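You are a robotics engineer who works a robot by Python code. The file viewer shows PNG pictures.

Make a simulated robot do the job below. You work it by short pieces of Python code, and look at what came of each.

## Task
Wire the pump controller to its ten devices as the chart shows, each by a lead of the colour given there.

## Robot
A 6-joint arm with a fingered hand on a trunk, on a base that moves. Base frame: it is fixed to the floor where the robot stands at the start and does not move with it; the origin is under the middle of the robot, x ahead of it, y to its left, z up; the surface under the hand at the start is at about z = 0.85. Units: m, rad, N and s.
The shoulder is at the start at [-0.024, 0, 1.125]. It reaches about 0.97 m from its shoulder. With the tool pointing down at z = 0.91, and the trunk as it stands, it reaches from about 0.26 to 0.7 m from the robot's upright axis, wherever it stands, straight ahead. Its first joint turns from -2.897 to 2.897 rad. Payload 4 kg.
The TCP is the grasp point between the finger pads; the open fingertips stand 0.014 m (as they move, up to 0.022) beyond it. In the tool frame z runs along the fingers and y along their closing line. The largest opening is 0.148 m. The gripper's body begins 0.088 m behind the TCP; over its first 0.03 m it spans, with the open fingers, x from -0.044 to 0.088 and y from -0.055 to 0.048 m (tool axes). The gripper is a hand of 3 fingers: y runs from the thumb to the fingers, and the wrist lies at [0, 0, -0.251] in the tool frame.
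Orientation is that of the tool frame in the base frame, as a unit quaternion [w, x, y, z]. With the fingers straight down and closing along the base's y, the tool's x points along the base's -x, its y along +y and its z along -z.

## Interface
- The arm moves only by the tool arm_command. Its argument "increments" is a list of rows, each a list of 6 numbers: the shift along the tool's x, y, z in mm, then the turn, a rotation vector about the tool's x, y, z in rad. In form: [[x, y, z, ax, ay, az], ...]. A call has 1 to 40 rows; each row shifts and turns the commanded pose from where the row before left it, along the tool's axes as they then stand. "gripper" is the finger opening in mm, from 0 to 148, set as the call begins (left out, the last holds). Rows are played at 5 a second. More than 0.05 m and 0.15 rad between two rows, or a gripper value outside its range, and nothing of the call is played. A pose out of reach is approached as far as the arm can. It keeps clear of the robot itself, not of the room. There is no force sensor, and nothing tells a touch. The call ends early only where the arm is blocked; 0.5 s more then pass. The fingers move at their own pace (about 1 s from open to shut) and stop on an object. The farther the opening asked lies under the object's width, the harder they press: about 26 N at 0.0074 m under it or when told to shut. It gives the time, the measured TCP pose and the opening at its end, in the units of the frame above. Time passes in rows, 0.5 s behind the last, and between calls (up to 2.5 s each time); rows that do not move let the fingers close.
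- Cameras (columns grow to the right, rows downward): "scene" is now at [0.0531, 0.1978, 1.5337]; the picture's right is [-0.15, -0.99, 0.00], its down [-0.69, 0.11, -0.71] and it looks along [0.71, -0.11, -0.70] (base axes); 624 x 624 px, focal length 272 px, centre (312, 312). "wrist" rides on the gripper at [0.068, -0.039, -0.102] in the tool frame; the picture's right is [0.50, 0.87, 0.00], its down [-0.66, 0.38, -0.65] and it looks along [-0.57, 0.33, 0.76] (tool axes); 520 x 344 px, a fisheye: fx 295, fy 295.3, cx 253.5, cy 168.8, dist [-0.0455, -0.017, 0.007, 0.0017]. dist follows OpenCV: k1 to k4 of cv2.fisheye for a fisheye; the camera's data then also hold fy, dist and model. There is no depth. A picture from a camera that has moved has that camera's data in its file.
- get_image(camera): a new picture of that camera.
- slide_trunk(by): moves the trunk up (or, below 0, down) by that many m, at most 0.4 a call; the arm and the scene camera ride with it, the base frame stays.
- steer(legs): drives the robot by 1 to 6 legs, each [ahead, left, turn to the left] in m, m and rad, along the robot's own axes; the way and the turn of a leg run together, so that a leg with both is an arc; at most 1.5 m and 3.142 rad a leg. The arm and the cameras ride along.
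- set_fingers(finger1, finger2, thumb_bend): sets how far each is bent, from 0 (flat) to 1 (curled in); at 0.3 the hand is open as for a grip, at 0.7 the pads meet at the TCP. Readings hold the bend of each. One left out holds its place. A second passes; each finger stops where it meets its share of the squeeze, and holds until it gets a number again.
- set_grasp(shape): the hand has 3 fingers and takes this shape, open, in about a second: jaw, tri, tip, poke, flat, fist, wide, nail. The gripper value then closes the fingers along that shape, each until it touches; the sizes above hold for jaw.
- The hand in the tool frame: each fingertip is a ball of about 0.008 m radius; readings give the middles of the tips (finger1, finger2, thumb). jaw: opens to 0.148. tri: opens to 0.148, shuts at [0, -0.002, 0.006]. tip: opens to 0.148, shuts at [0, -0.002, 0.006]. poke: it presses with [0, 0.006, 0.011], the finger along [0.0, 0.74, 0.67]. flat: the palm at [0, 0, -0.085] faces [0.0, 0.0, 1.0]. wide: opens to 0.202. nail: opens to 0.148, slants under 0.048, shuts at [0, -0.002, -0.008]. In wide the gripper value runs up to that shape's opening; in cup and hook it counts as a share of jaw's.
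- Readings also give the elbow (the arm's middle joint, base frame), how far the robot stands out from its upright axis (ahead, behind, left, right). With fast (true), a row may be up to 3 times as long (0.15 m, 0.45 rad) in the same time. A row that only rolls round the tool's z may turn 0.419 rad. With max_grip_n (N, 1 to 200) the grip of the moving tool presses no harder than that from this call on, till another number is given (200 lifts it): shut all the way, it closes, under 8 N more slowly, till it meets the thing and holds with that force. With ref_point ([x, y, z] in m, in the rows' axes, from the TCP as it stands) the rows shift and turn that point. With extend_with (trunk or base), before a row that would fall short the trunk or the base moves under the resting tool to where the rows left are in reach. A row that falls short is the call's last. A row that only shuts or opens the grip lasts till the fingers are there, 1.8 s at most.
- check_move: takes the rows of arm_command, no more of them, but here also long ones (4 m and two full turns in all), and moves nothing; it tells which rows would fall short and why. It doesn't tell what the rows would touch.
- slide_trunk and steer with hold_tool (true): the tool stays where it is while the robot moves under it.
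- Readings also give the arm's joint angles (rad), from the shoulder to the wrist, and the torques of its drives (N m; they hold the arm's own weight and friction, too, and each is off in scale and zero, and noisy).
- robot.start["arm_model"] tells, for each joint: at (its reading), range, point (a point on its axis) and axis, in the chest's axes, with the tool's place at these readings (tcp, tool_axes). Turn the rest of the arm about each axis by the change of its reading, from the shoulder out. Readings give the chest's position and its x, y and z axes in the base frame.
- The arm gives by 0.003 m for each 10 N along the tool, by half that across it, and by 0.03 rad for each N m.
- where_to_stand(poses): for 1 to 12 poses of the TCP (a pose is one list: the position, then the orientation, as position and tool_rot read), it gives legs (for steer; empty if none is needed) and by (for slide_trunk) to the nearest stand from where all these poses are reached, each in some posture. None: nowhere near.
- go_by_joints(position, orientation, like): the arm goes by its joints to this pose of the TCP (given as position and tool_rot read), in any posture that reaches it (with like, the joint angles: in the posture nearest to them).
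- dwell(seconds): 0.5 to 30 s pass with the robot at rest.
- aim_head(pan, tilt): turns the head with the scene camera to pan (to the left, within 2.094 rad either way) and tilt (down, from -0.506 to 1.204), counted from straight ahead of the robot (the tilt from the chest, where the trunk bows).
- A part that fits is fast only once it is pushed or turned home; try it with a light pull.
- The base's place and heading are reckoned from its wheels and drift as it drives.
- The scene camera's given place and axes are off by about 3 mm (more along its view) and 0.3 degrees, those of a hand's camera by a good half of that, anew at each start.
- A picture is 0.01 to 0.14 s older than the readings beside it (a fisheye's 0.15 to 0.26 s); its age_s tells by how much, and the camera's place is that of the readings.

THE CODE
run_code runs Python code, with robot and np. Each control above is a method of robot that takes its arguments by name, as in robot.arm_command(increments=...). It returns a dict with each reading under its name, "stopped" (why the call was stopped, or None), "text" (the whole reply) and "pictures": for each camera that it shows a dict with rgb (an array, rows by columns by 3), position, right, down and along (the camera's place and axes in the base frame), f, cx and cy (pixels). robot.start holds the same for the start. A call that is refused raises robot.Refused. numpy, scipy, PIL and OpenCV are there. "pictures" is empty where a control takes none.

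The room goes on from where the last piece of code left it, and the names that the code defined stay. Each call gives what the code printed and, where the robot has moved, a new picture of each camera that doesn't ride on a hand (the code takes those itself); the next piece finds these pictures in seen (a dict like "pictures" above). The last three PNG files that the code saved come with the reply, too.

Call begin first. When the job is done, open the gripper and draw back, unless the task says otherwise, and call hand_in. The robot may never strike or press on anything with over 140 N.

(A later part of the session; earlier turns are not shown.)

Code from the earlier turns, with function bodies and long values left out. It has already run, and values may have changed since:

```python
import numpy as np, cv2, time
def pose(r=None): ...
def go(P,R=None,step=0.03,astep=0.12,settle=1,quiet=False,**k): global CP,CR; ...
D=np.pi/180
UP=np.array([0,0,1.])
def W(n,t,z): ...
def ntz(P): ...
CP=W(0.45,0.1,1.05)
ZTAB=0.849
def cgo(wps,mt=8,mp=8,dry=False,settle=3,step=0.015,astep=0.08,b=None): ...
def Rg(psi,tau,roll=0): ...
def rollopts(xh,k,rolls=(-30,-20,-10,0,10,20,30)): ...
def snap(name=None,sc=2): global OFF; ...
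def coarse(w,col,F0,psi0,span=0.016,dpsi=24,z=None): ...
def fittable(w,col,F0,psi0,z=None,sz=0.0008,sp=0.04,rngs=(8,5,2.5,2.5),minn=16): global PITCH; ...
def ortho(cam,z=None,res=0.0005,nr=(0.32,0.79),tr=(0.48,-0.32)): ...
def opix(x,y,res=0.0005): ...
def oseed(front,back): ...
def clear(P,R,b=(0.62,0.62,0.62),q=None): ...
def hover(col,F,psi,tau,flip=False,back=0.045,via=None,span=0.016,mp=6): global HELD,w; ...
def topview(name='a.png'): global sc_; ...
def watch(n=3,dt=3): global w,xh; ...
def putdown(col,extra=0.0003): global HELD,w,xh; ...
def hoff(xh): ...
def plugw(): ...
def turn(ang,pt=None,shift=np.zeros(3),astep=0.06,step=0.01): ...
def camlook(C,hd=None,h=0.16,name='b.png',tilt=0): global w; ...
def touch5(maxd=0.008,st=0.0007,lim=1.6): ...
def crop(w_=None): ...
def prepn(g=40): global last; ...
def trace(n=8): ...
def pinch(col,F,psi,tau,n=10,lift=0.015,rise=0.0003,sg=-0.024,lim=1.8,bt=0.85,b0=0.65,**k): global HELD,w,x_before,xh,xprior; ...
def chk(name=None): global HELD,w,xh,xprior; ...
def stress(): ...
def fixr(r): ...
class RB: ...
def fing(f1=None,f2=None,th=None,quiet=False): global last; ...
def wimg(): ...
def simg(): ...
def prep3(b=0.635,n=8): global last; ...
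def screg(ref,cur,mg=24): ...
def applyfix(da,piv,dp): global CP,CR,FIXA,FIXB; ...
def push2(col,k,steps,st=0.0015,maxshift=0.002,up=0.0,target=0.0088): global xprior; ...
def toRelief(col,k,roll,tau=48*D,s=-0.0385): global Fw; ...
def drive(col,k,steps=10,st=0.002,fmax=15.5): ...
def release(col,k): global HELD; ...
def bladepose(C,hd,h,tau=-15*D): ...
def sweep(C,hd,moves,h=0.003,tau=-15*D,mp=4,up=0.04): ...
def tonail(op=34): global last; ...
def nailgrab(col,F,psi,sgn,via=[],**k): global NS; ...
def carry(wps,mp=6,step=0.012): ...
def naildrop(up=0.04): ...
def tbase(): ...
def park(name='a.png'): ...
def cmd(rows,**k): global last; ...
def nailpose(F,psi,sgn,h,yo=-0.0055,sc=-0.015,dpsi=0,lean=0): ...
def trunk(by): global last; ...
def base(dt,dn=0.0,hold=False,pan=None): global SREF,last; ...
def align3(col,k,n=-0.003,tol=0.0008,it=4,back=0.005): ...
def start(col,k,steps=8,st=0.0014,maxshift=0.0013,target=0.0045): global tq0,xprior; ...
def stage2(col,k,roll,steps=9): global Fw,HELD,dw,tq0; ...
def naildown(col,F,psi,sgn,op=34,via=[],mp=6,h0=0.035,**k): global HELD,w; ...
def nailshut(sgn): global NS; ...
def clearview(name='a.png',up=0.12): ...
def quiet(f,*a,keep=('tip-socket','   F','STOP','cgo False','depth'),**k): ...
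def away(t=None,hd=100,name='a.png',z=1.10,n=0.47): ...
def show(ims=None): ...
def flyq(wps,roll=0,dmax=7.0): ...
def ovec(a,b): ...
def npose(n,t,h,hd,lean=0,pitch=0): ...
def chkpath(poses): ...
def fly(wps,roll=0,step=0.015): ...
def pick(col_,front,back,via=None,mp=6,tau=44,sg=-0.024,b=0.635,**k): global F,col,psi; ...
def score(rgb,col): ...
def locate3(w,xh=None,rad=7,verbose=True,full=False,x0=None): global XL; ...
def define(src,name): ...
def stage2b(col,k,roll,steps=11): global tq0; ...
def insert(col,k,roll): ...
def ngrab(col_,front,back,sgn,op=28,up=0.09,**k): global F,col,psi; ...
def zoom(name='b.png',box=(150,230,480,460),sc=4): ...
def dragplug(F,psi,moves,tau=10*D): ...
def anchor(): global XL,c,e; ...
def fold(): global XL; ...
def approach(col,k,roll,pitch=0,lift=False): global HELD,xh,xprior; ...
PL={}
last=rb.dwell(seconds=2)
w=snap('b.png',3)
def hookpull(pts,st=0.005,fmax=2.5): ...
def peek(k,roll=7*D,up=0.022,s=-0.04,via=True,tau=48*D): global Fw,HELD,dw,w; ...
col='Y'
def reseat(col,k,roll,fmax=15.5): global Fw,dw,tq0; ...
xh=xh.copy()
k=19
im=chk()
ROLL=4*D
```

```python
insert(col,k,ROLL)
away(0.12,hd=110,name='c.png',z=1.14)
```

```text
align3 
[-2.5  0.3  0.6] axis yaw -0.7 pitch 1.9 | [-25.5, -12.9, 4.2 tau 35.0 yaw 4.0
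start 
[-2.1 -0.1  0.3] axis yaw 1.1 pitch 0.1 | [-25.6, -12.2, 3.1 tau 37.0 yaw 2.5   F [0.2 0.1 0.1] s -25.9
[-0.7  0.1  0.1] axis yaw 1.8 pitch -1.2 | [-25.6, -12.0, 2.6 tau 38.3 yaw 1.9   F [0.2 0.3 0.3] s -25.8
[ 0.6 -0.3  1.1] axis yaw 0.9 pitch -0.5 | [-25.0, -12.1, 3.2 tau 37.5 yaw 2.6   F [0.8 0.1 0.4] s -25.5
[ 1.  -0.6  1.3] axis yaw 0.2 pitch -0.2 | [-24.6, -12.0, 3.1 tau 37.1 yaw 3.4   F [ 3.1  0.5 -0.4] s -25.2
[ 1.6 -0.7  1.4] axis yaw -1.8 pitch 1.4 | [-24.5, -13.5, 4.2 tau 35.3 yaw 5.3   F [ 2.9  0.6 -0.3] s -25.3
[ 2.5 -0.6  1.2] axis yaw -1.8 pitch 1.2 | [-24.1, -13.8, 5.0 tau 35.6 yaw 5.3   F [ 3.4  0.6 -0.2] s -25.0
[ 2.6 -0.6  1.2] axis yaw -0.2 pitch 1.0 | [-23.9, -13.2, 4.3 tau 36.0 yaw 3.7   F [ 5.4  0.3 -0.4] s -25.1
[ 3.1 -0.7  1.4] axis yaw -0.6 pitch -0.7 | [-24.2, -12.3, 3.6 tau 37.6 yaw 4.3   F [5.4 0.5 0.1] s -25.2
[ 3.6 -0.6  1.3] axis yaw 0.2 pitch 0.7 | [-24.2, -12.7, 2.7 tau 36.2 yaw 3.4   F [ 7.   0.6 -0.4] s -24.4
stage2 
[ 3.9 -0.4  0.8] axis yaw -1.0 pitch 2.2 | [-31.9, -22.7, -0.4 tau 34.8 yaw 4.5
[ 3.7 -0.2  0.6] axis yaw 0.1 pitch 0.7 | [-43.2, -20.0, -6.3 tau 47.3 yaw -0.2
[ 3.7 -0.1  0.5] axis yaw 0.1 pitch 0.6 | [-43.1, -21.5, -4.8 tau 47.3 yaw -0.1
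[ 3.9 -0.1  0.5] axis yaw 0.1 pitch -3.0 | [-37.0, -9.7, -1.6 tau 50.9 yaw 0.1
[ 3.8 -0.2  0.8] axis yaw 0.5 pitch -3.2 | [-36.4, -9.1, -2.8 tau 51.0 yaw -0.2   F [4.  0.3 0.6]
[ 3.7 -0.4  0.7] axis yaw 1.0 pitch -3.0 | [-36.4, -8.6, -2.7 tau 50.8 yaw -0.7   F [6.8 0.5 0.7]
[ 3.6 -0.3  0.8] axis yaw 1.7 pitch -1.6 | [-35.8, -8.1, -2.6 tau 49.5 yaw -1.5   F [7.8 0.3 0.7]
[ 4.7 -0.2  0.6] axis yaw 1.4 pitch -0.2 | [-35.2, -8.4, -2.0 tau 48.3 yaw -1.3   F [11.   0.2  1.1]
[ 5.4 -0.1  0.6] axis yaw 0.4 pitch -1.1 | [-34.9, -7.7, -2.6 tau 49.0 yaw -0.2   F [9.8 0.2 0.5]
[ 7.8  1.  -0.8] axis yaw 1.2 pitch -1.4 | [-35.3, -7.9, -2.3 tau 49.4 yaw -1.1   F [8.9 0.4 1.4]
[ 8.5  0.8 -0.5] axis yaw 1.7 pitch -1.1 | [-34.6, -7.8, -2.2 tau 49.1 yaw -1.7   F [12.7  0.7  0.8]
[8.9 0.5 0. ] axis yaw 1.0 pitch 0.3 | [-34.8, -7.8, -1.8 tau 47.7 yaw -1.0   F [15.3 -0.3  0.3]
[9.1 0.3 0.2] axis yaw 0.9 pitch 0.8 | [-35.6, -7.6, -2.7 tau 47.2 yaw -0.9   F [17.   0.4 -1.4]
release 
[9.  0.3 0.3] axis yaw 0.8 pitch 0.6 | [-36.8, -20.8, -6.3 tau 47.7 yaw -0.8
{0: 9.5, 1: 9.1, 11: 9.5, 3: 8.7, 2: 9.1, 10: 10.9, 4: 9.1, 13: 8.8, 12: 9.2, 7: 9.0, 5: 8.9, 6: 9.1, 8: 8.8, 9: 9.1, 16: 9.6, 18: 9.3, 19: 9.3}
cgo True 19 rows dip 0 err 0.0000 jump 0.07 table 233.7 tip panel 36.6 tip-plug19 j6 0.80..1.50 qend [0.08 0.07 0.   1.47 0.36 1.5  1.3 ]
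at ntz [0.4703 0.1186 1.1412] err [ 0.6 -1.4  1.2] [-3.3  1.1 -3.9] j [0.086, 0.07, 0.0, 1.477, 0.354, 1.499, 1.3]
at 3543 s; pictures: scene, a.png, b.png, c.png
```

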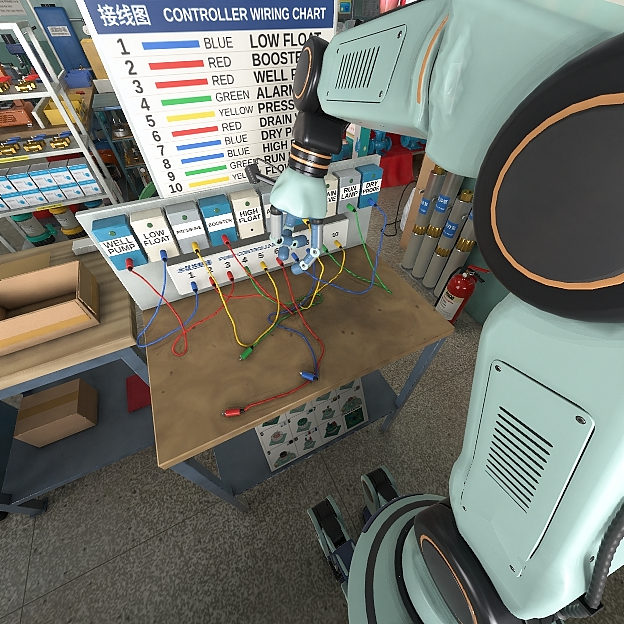

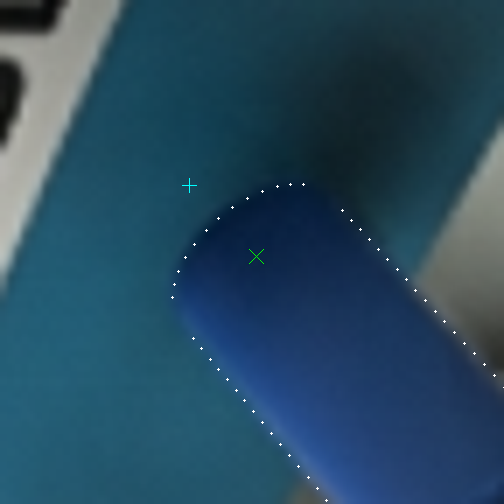

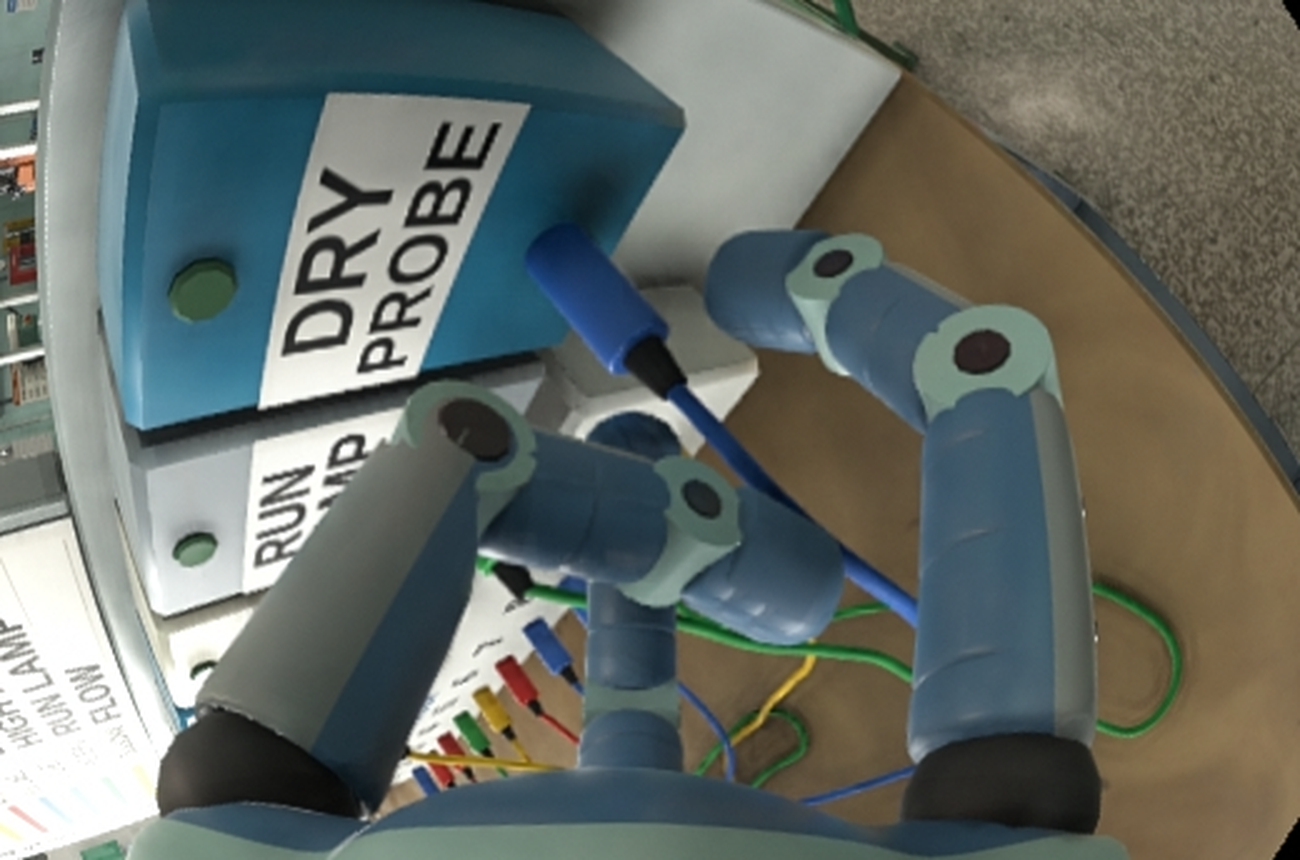

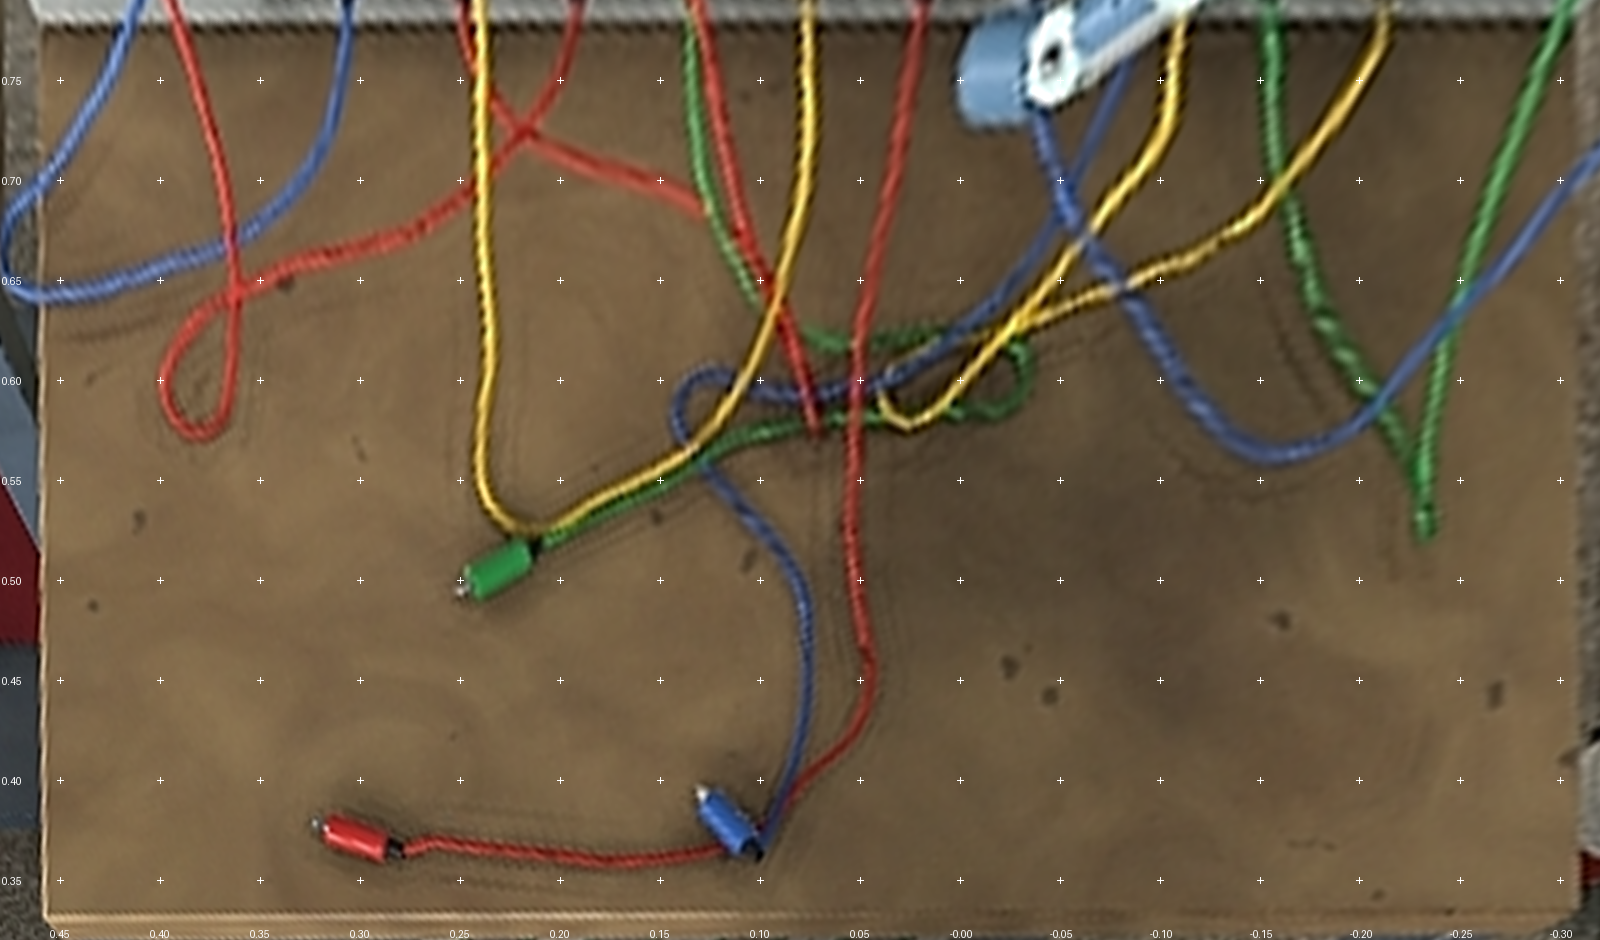

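```python
base(0.16)
fing(0.70,0.70,None)
cgo([(W(0.44,0.14,1.02),Rg(101*D,0))],step=0.03,astep=0.12,settle=0)
camlook(W(0.385,0.115,ZTAB),h=0.17)
F,psi=oseed((708,803),(748,843));F,psi=coarse(w,'B',F,psi,span=0.008);F,psi,im=fittable(w,'B',F,psi);PL['B3b']=(F,psi)
ortho(w).crop((500,600,1000,940)).resize((1500,1020)).save('a.png')
```

```text
[-0.0044, 0.2414, 0.175] [] None
resync [0.4031 0.3709 1.141 ] [ 0.3  0.  -0.1]
screg 77 panel 39 x [-0.2  1.  -0.   0.2 -0.5 -0.2] res med 0.25
tbase 0.233 nbase -0.024
bend [0.69, 0.68, 1.0] [[9.4, 5.0, 6.2], [-10.3, 6.2, 6.8], [-0.4, 28.1, -39.3]] 
cgo True 7 rows dip 0 err 0.0000 jump 0.07 table 155.2 tip panel 169.4 cam-plug13 j6 1.09..1.45 qend [0.24 0.05 0.   1.83 0.05 1.09 1.32]
at ntz [0.4397 0.1405 1.0207] err [-0.4  0.5  0.7] [-2.  -0.2  1. ] j [0.241, 0.047, 0.0, 1.827, 0.049, 1.091, 1.321]
cgo True 6 rows dip 0 err 0.0000 jump 0.06 table 52.1 tip panel 174.0 cam-plug13 j6 0.74..1.03 qend [0.36 0.06 0.   2.16 0.1  0.74 1.15]
at ntz [0.3693 0.1076 0.9163] err [-0.5 -0.6 -0.1] [1.8 2.2 2.6] j [0.36, 0.063, 0.0, 2.166, 0.096, 0.745, 1.147]
coarse 0.91 moved 3.7 mm
fit ntz [0.389  0.1261 0.856 ] psi 47.8 pitch -0.7 {0: (48, -0.16), 1: (6, 0.2), 2: (9, 0.18)}
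at 3551 s; pictures: scene, b.png, a.png
```

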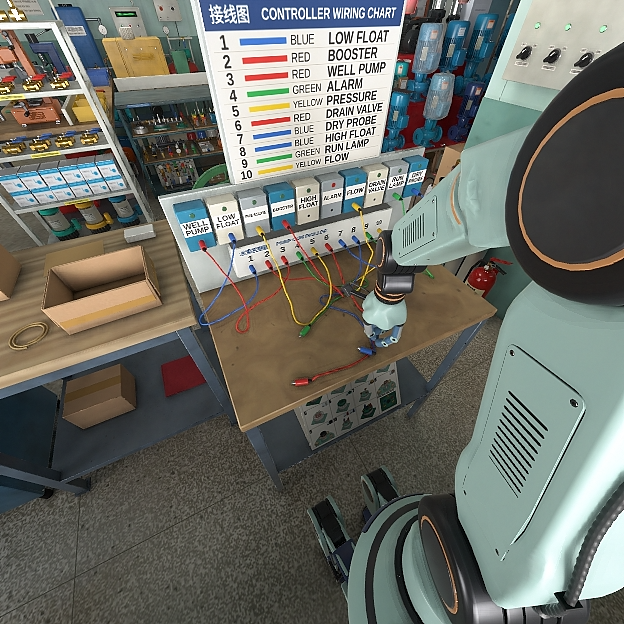

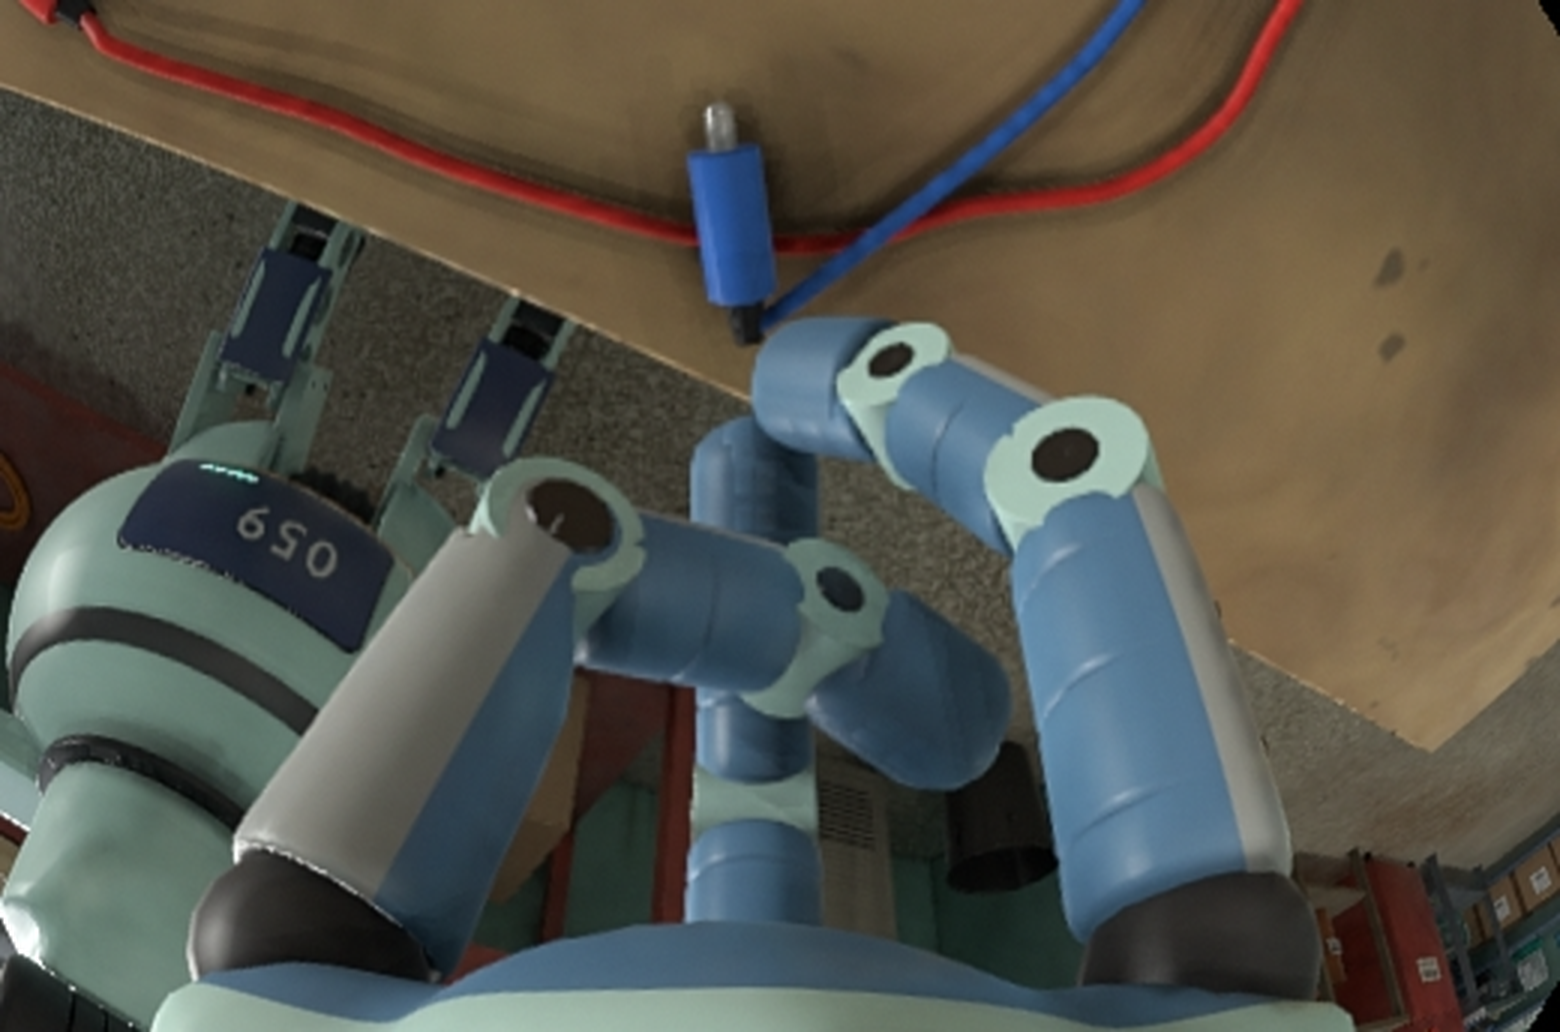

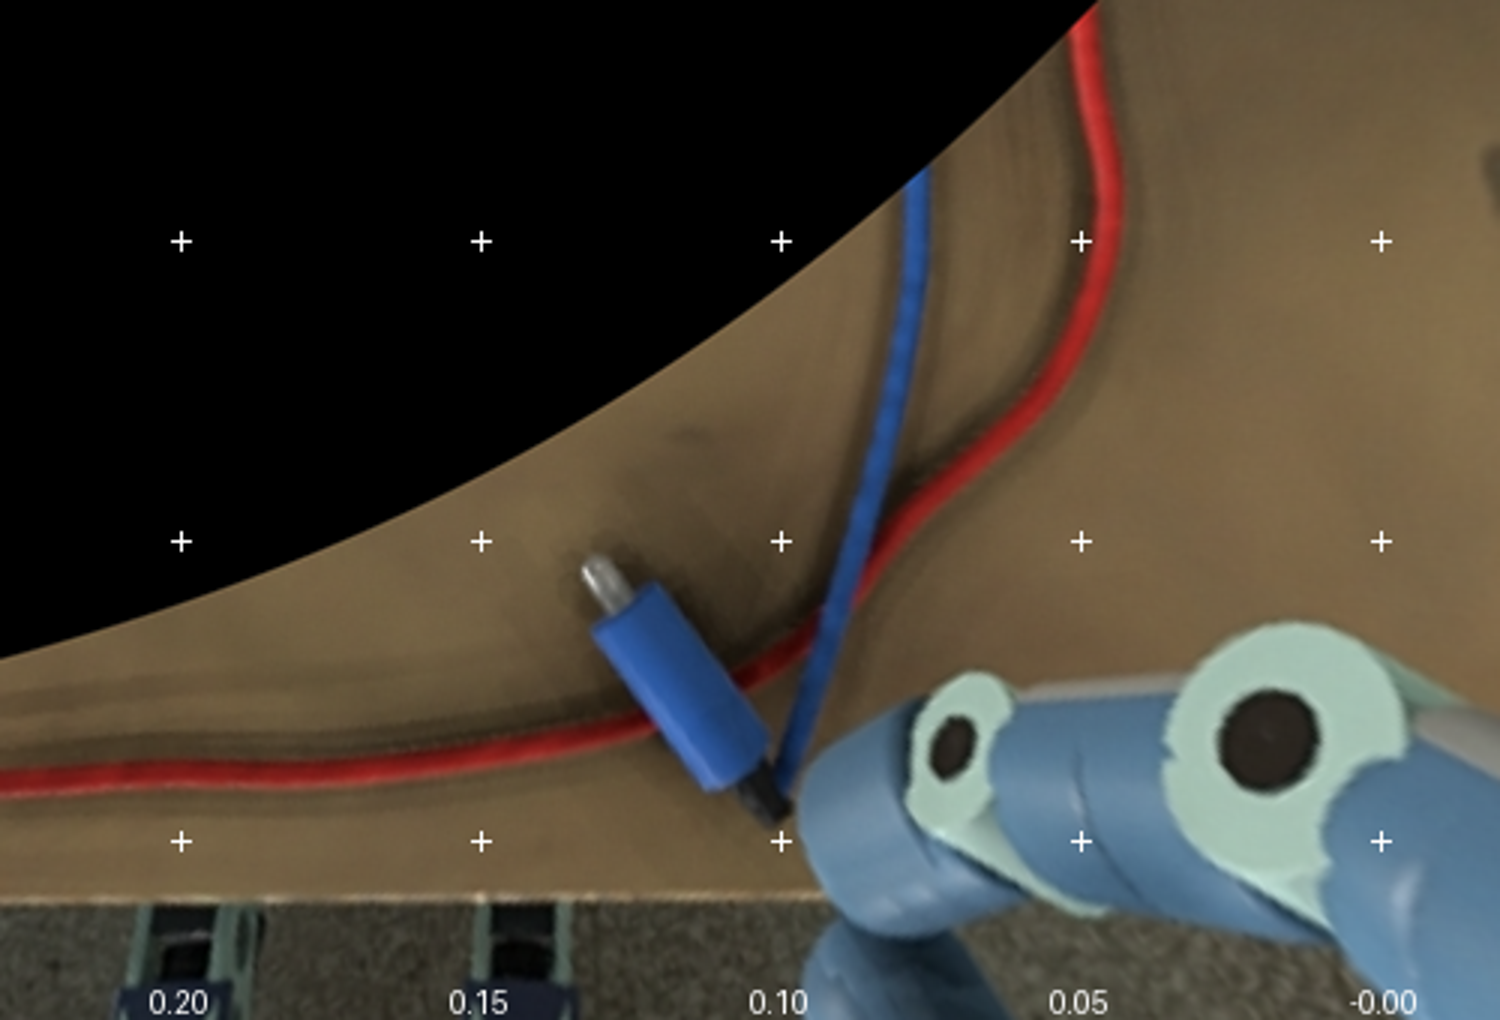

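```python
import inspect
topview('a.png')
```

```text
at 3551 s; pictures: a.png
```

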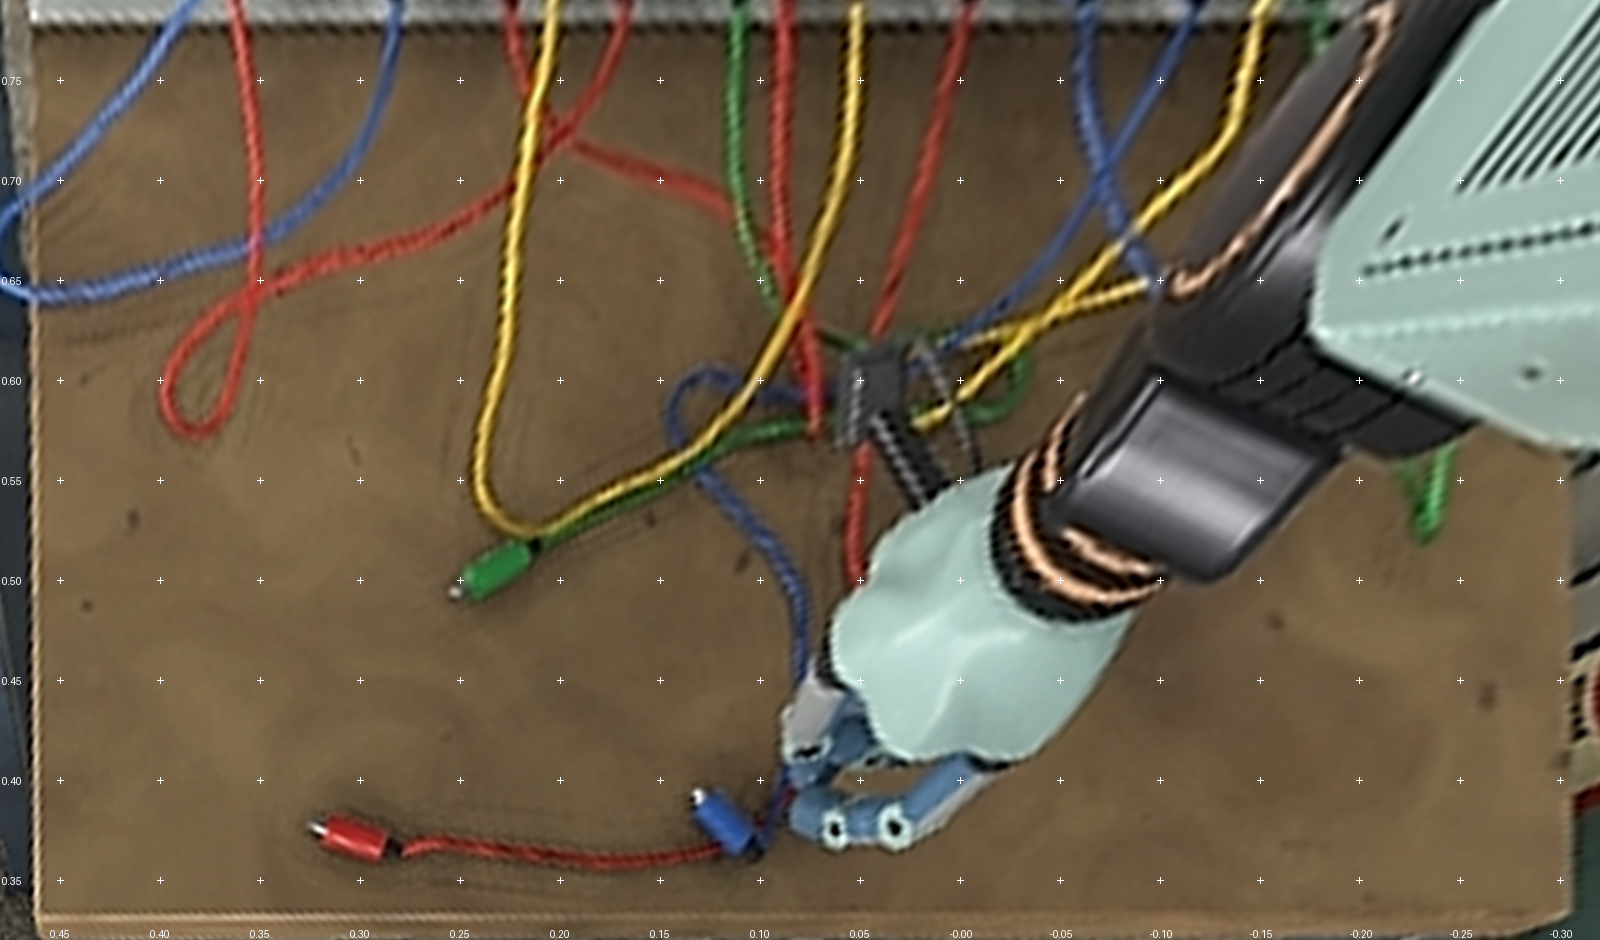

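```python
w=snap('b.png',3)
print(ntz(pose()[0]), last['finger_gap'] if 'finger_gap' in last else None)
```

```text
[0.3693 0.1076 0.9163] 0.0377
at 3551 s; pictures: b.png
```

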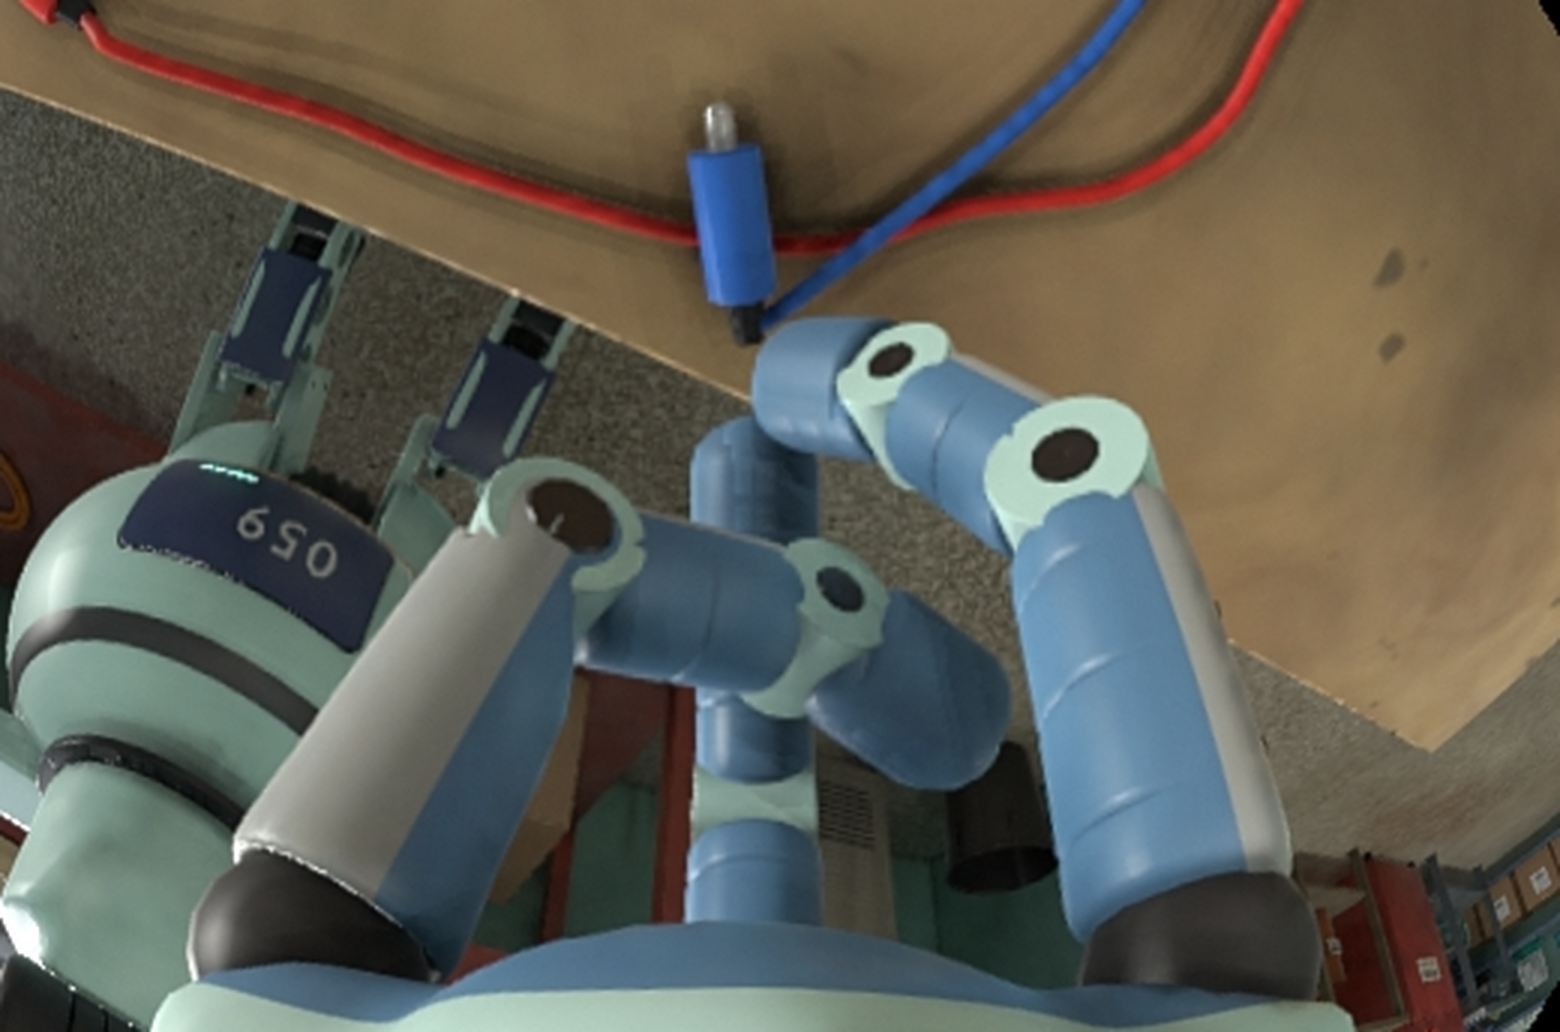

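```python
print(last['bend'],np.round(last['fingertips'],4).tolist())
C=W(.343,.091,0)
cgo([bladepose(C,50*D,0.06)])
w=snap('a.png',3)
P,R=bladepose(C,50*D,0.005);print(ntz(P))
```

```text
[0.7, 0.7, 1.0] [[0.0082, 0.0046, 0.0056], [-0.0077, 0.0037, 0.0063], [-0.0003, 0.0283, -0.04]]
cgo True 12 rows dip 0 err 0.0000 jump 0.11 table 52.9 tip panel 220.3 cam-plug13 j6 0.76..0.93 qend [ 0.27  0.1   0.    2.1  -0.2   0.93  2.34]
at ntz [0.3469 0.0948 0.9236] err [-0.4  0.4 -0.7] [ 5.1 -3.  -1.4] j [0.269, 0.099, 0.0, 2.103, -0.197, 0.925, 2.337]
[0.3472 0.0944 0.8693]
at 3555 s; pictures: scene, a.png
```

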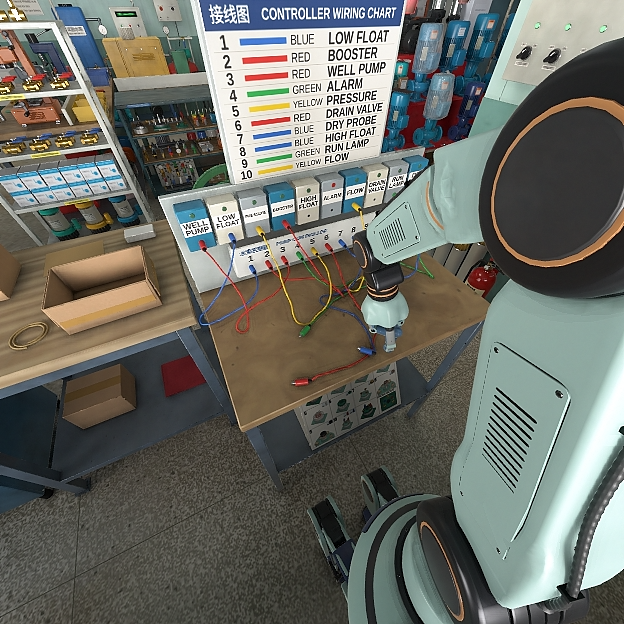

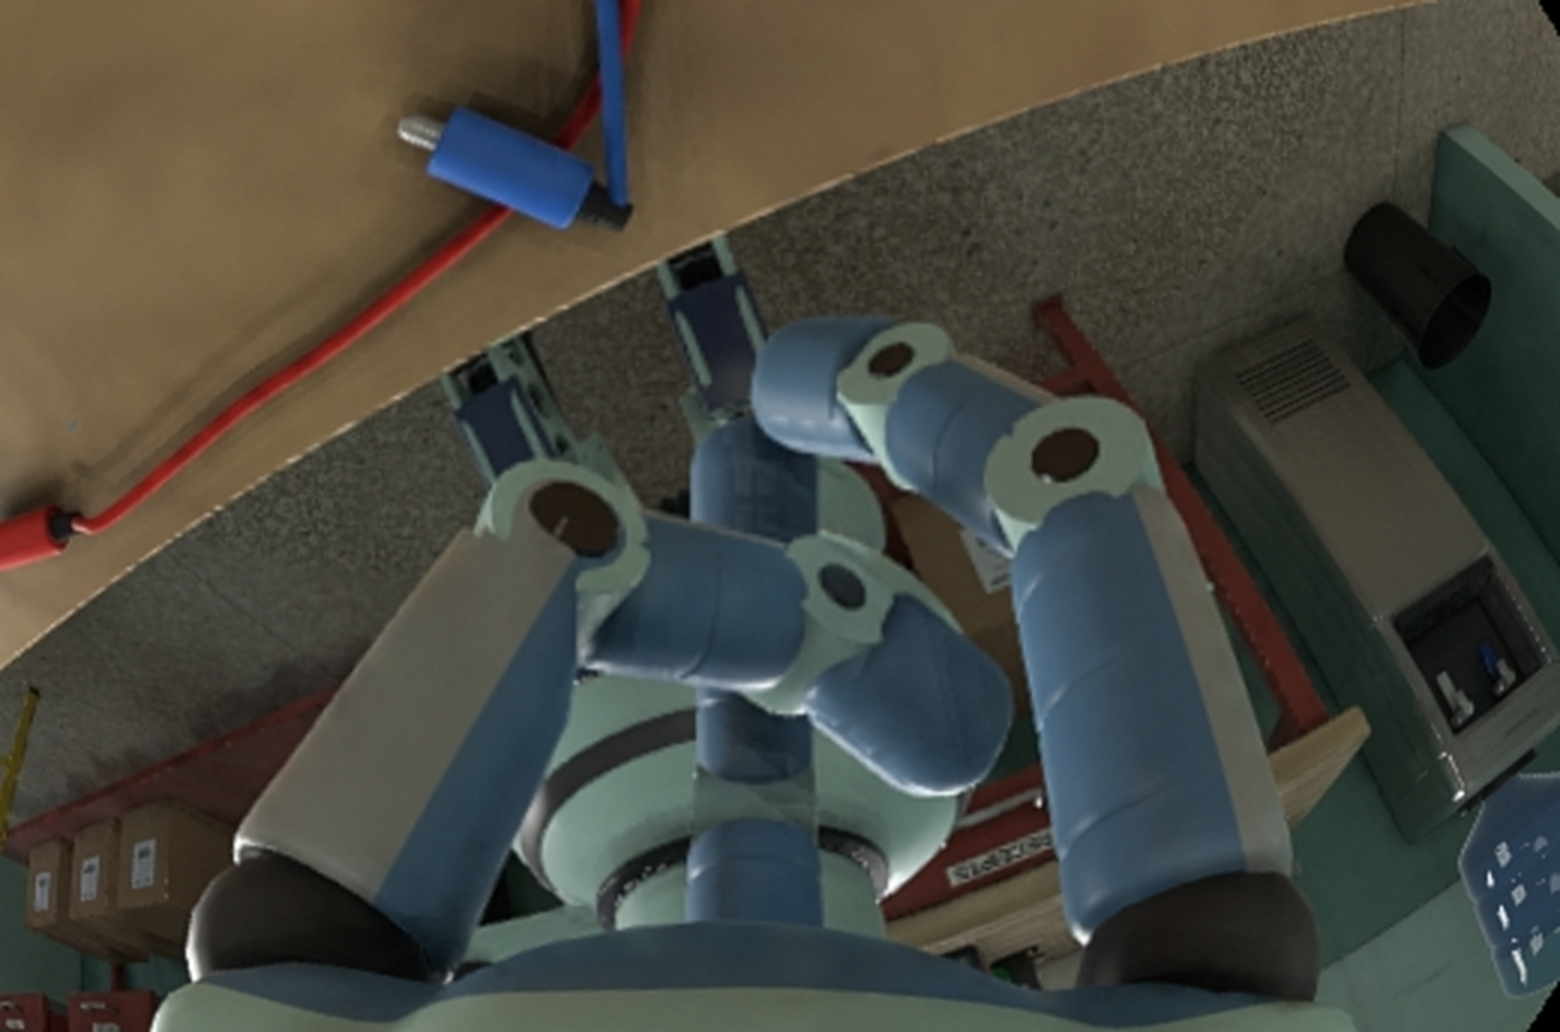

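```python
sweep(C,50*D,[W(.035,.028,0)],h=0.004)
w=snap('a.png',3)
```

```text
cgo True 3 rows dip 0 err 0.0000 jump 0.03 table 23.1 tip panel 223.2 cam-plug4 j6 0.82..0.89 qend [ 0.26  0.17  0.    2.14 -0.22  0.82  2.37]
at ntz [0.3474 0.0939 0.8865] err [ 0.2 -0.4  0.2] [ 5.1 -3.  -1.4] j [0.265, 0.173, 0.0, 2.136, -0.216, 0.824, 2.37]
down [-0.1  0.2  1.1]
swept [0.  0.9 2.2]
at 3563 s; pictures: scene, a.png
```

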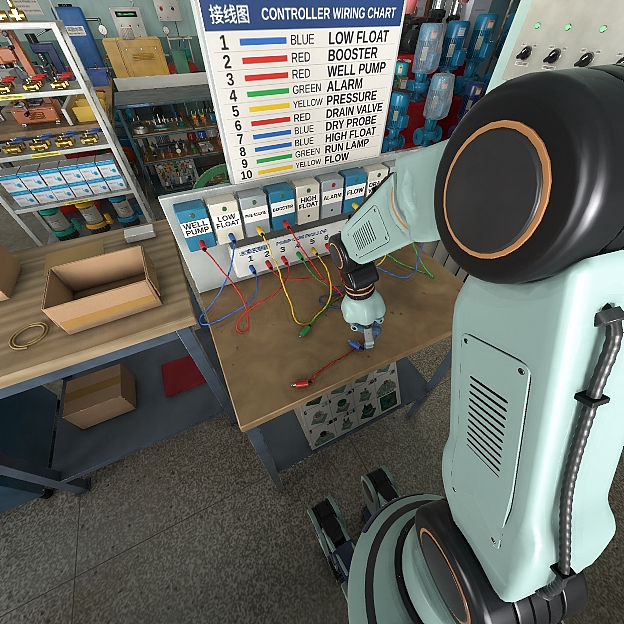

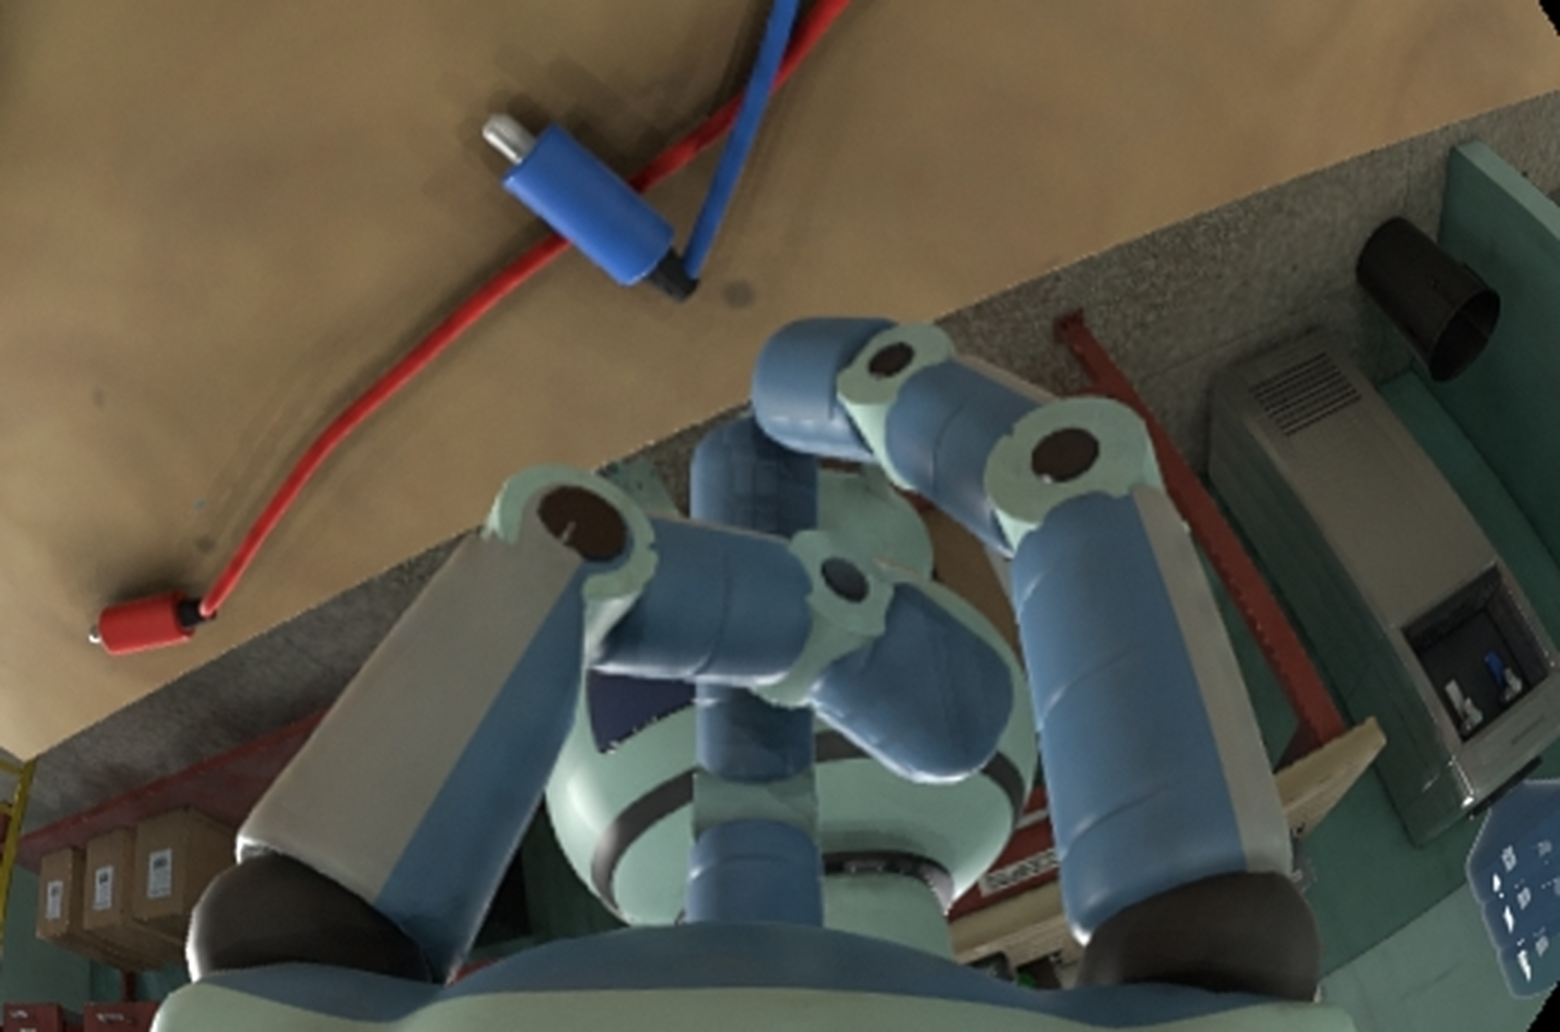

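```python
go(CP+0.04*UP,quiet=True)
tonail(28)
camlook(W(.41,.135,ZTAB),hd=150*D,h=0.17)
ortho(w).save('a.png')
```

```text
cgo True 15 rows dip 0 err 0.0000 jump 0.14 table 63.9 dip panel 181.0 cam-plug13 j6 0.78..1.02 qend [0.3  0.12 0.   2.07 0.08 0.78 0.37]
at ntz [0.4052 0.1195 0.9166] err [0.  0.4 0.2] [-1.   1.7  3.1] j [0.3, 0.126, 0.0, 2.063, 0.075, 0.782, 0.377]
at 3572 s; pictures: scene, b.png, a.png
```

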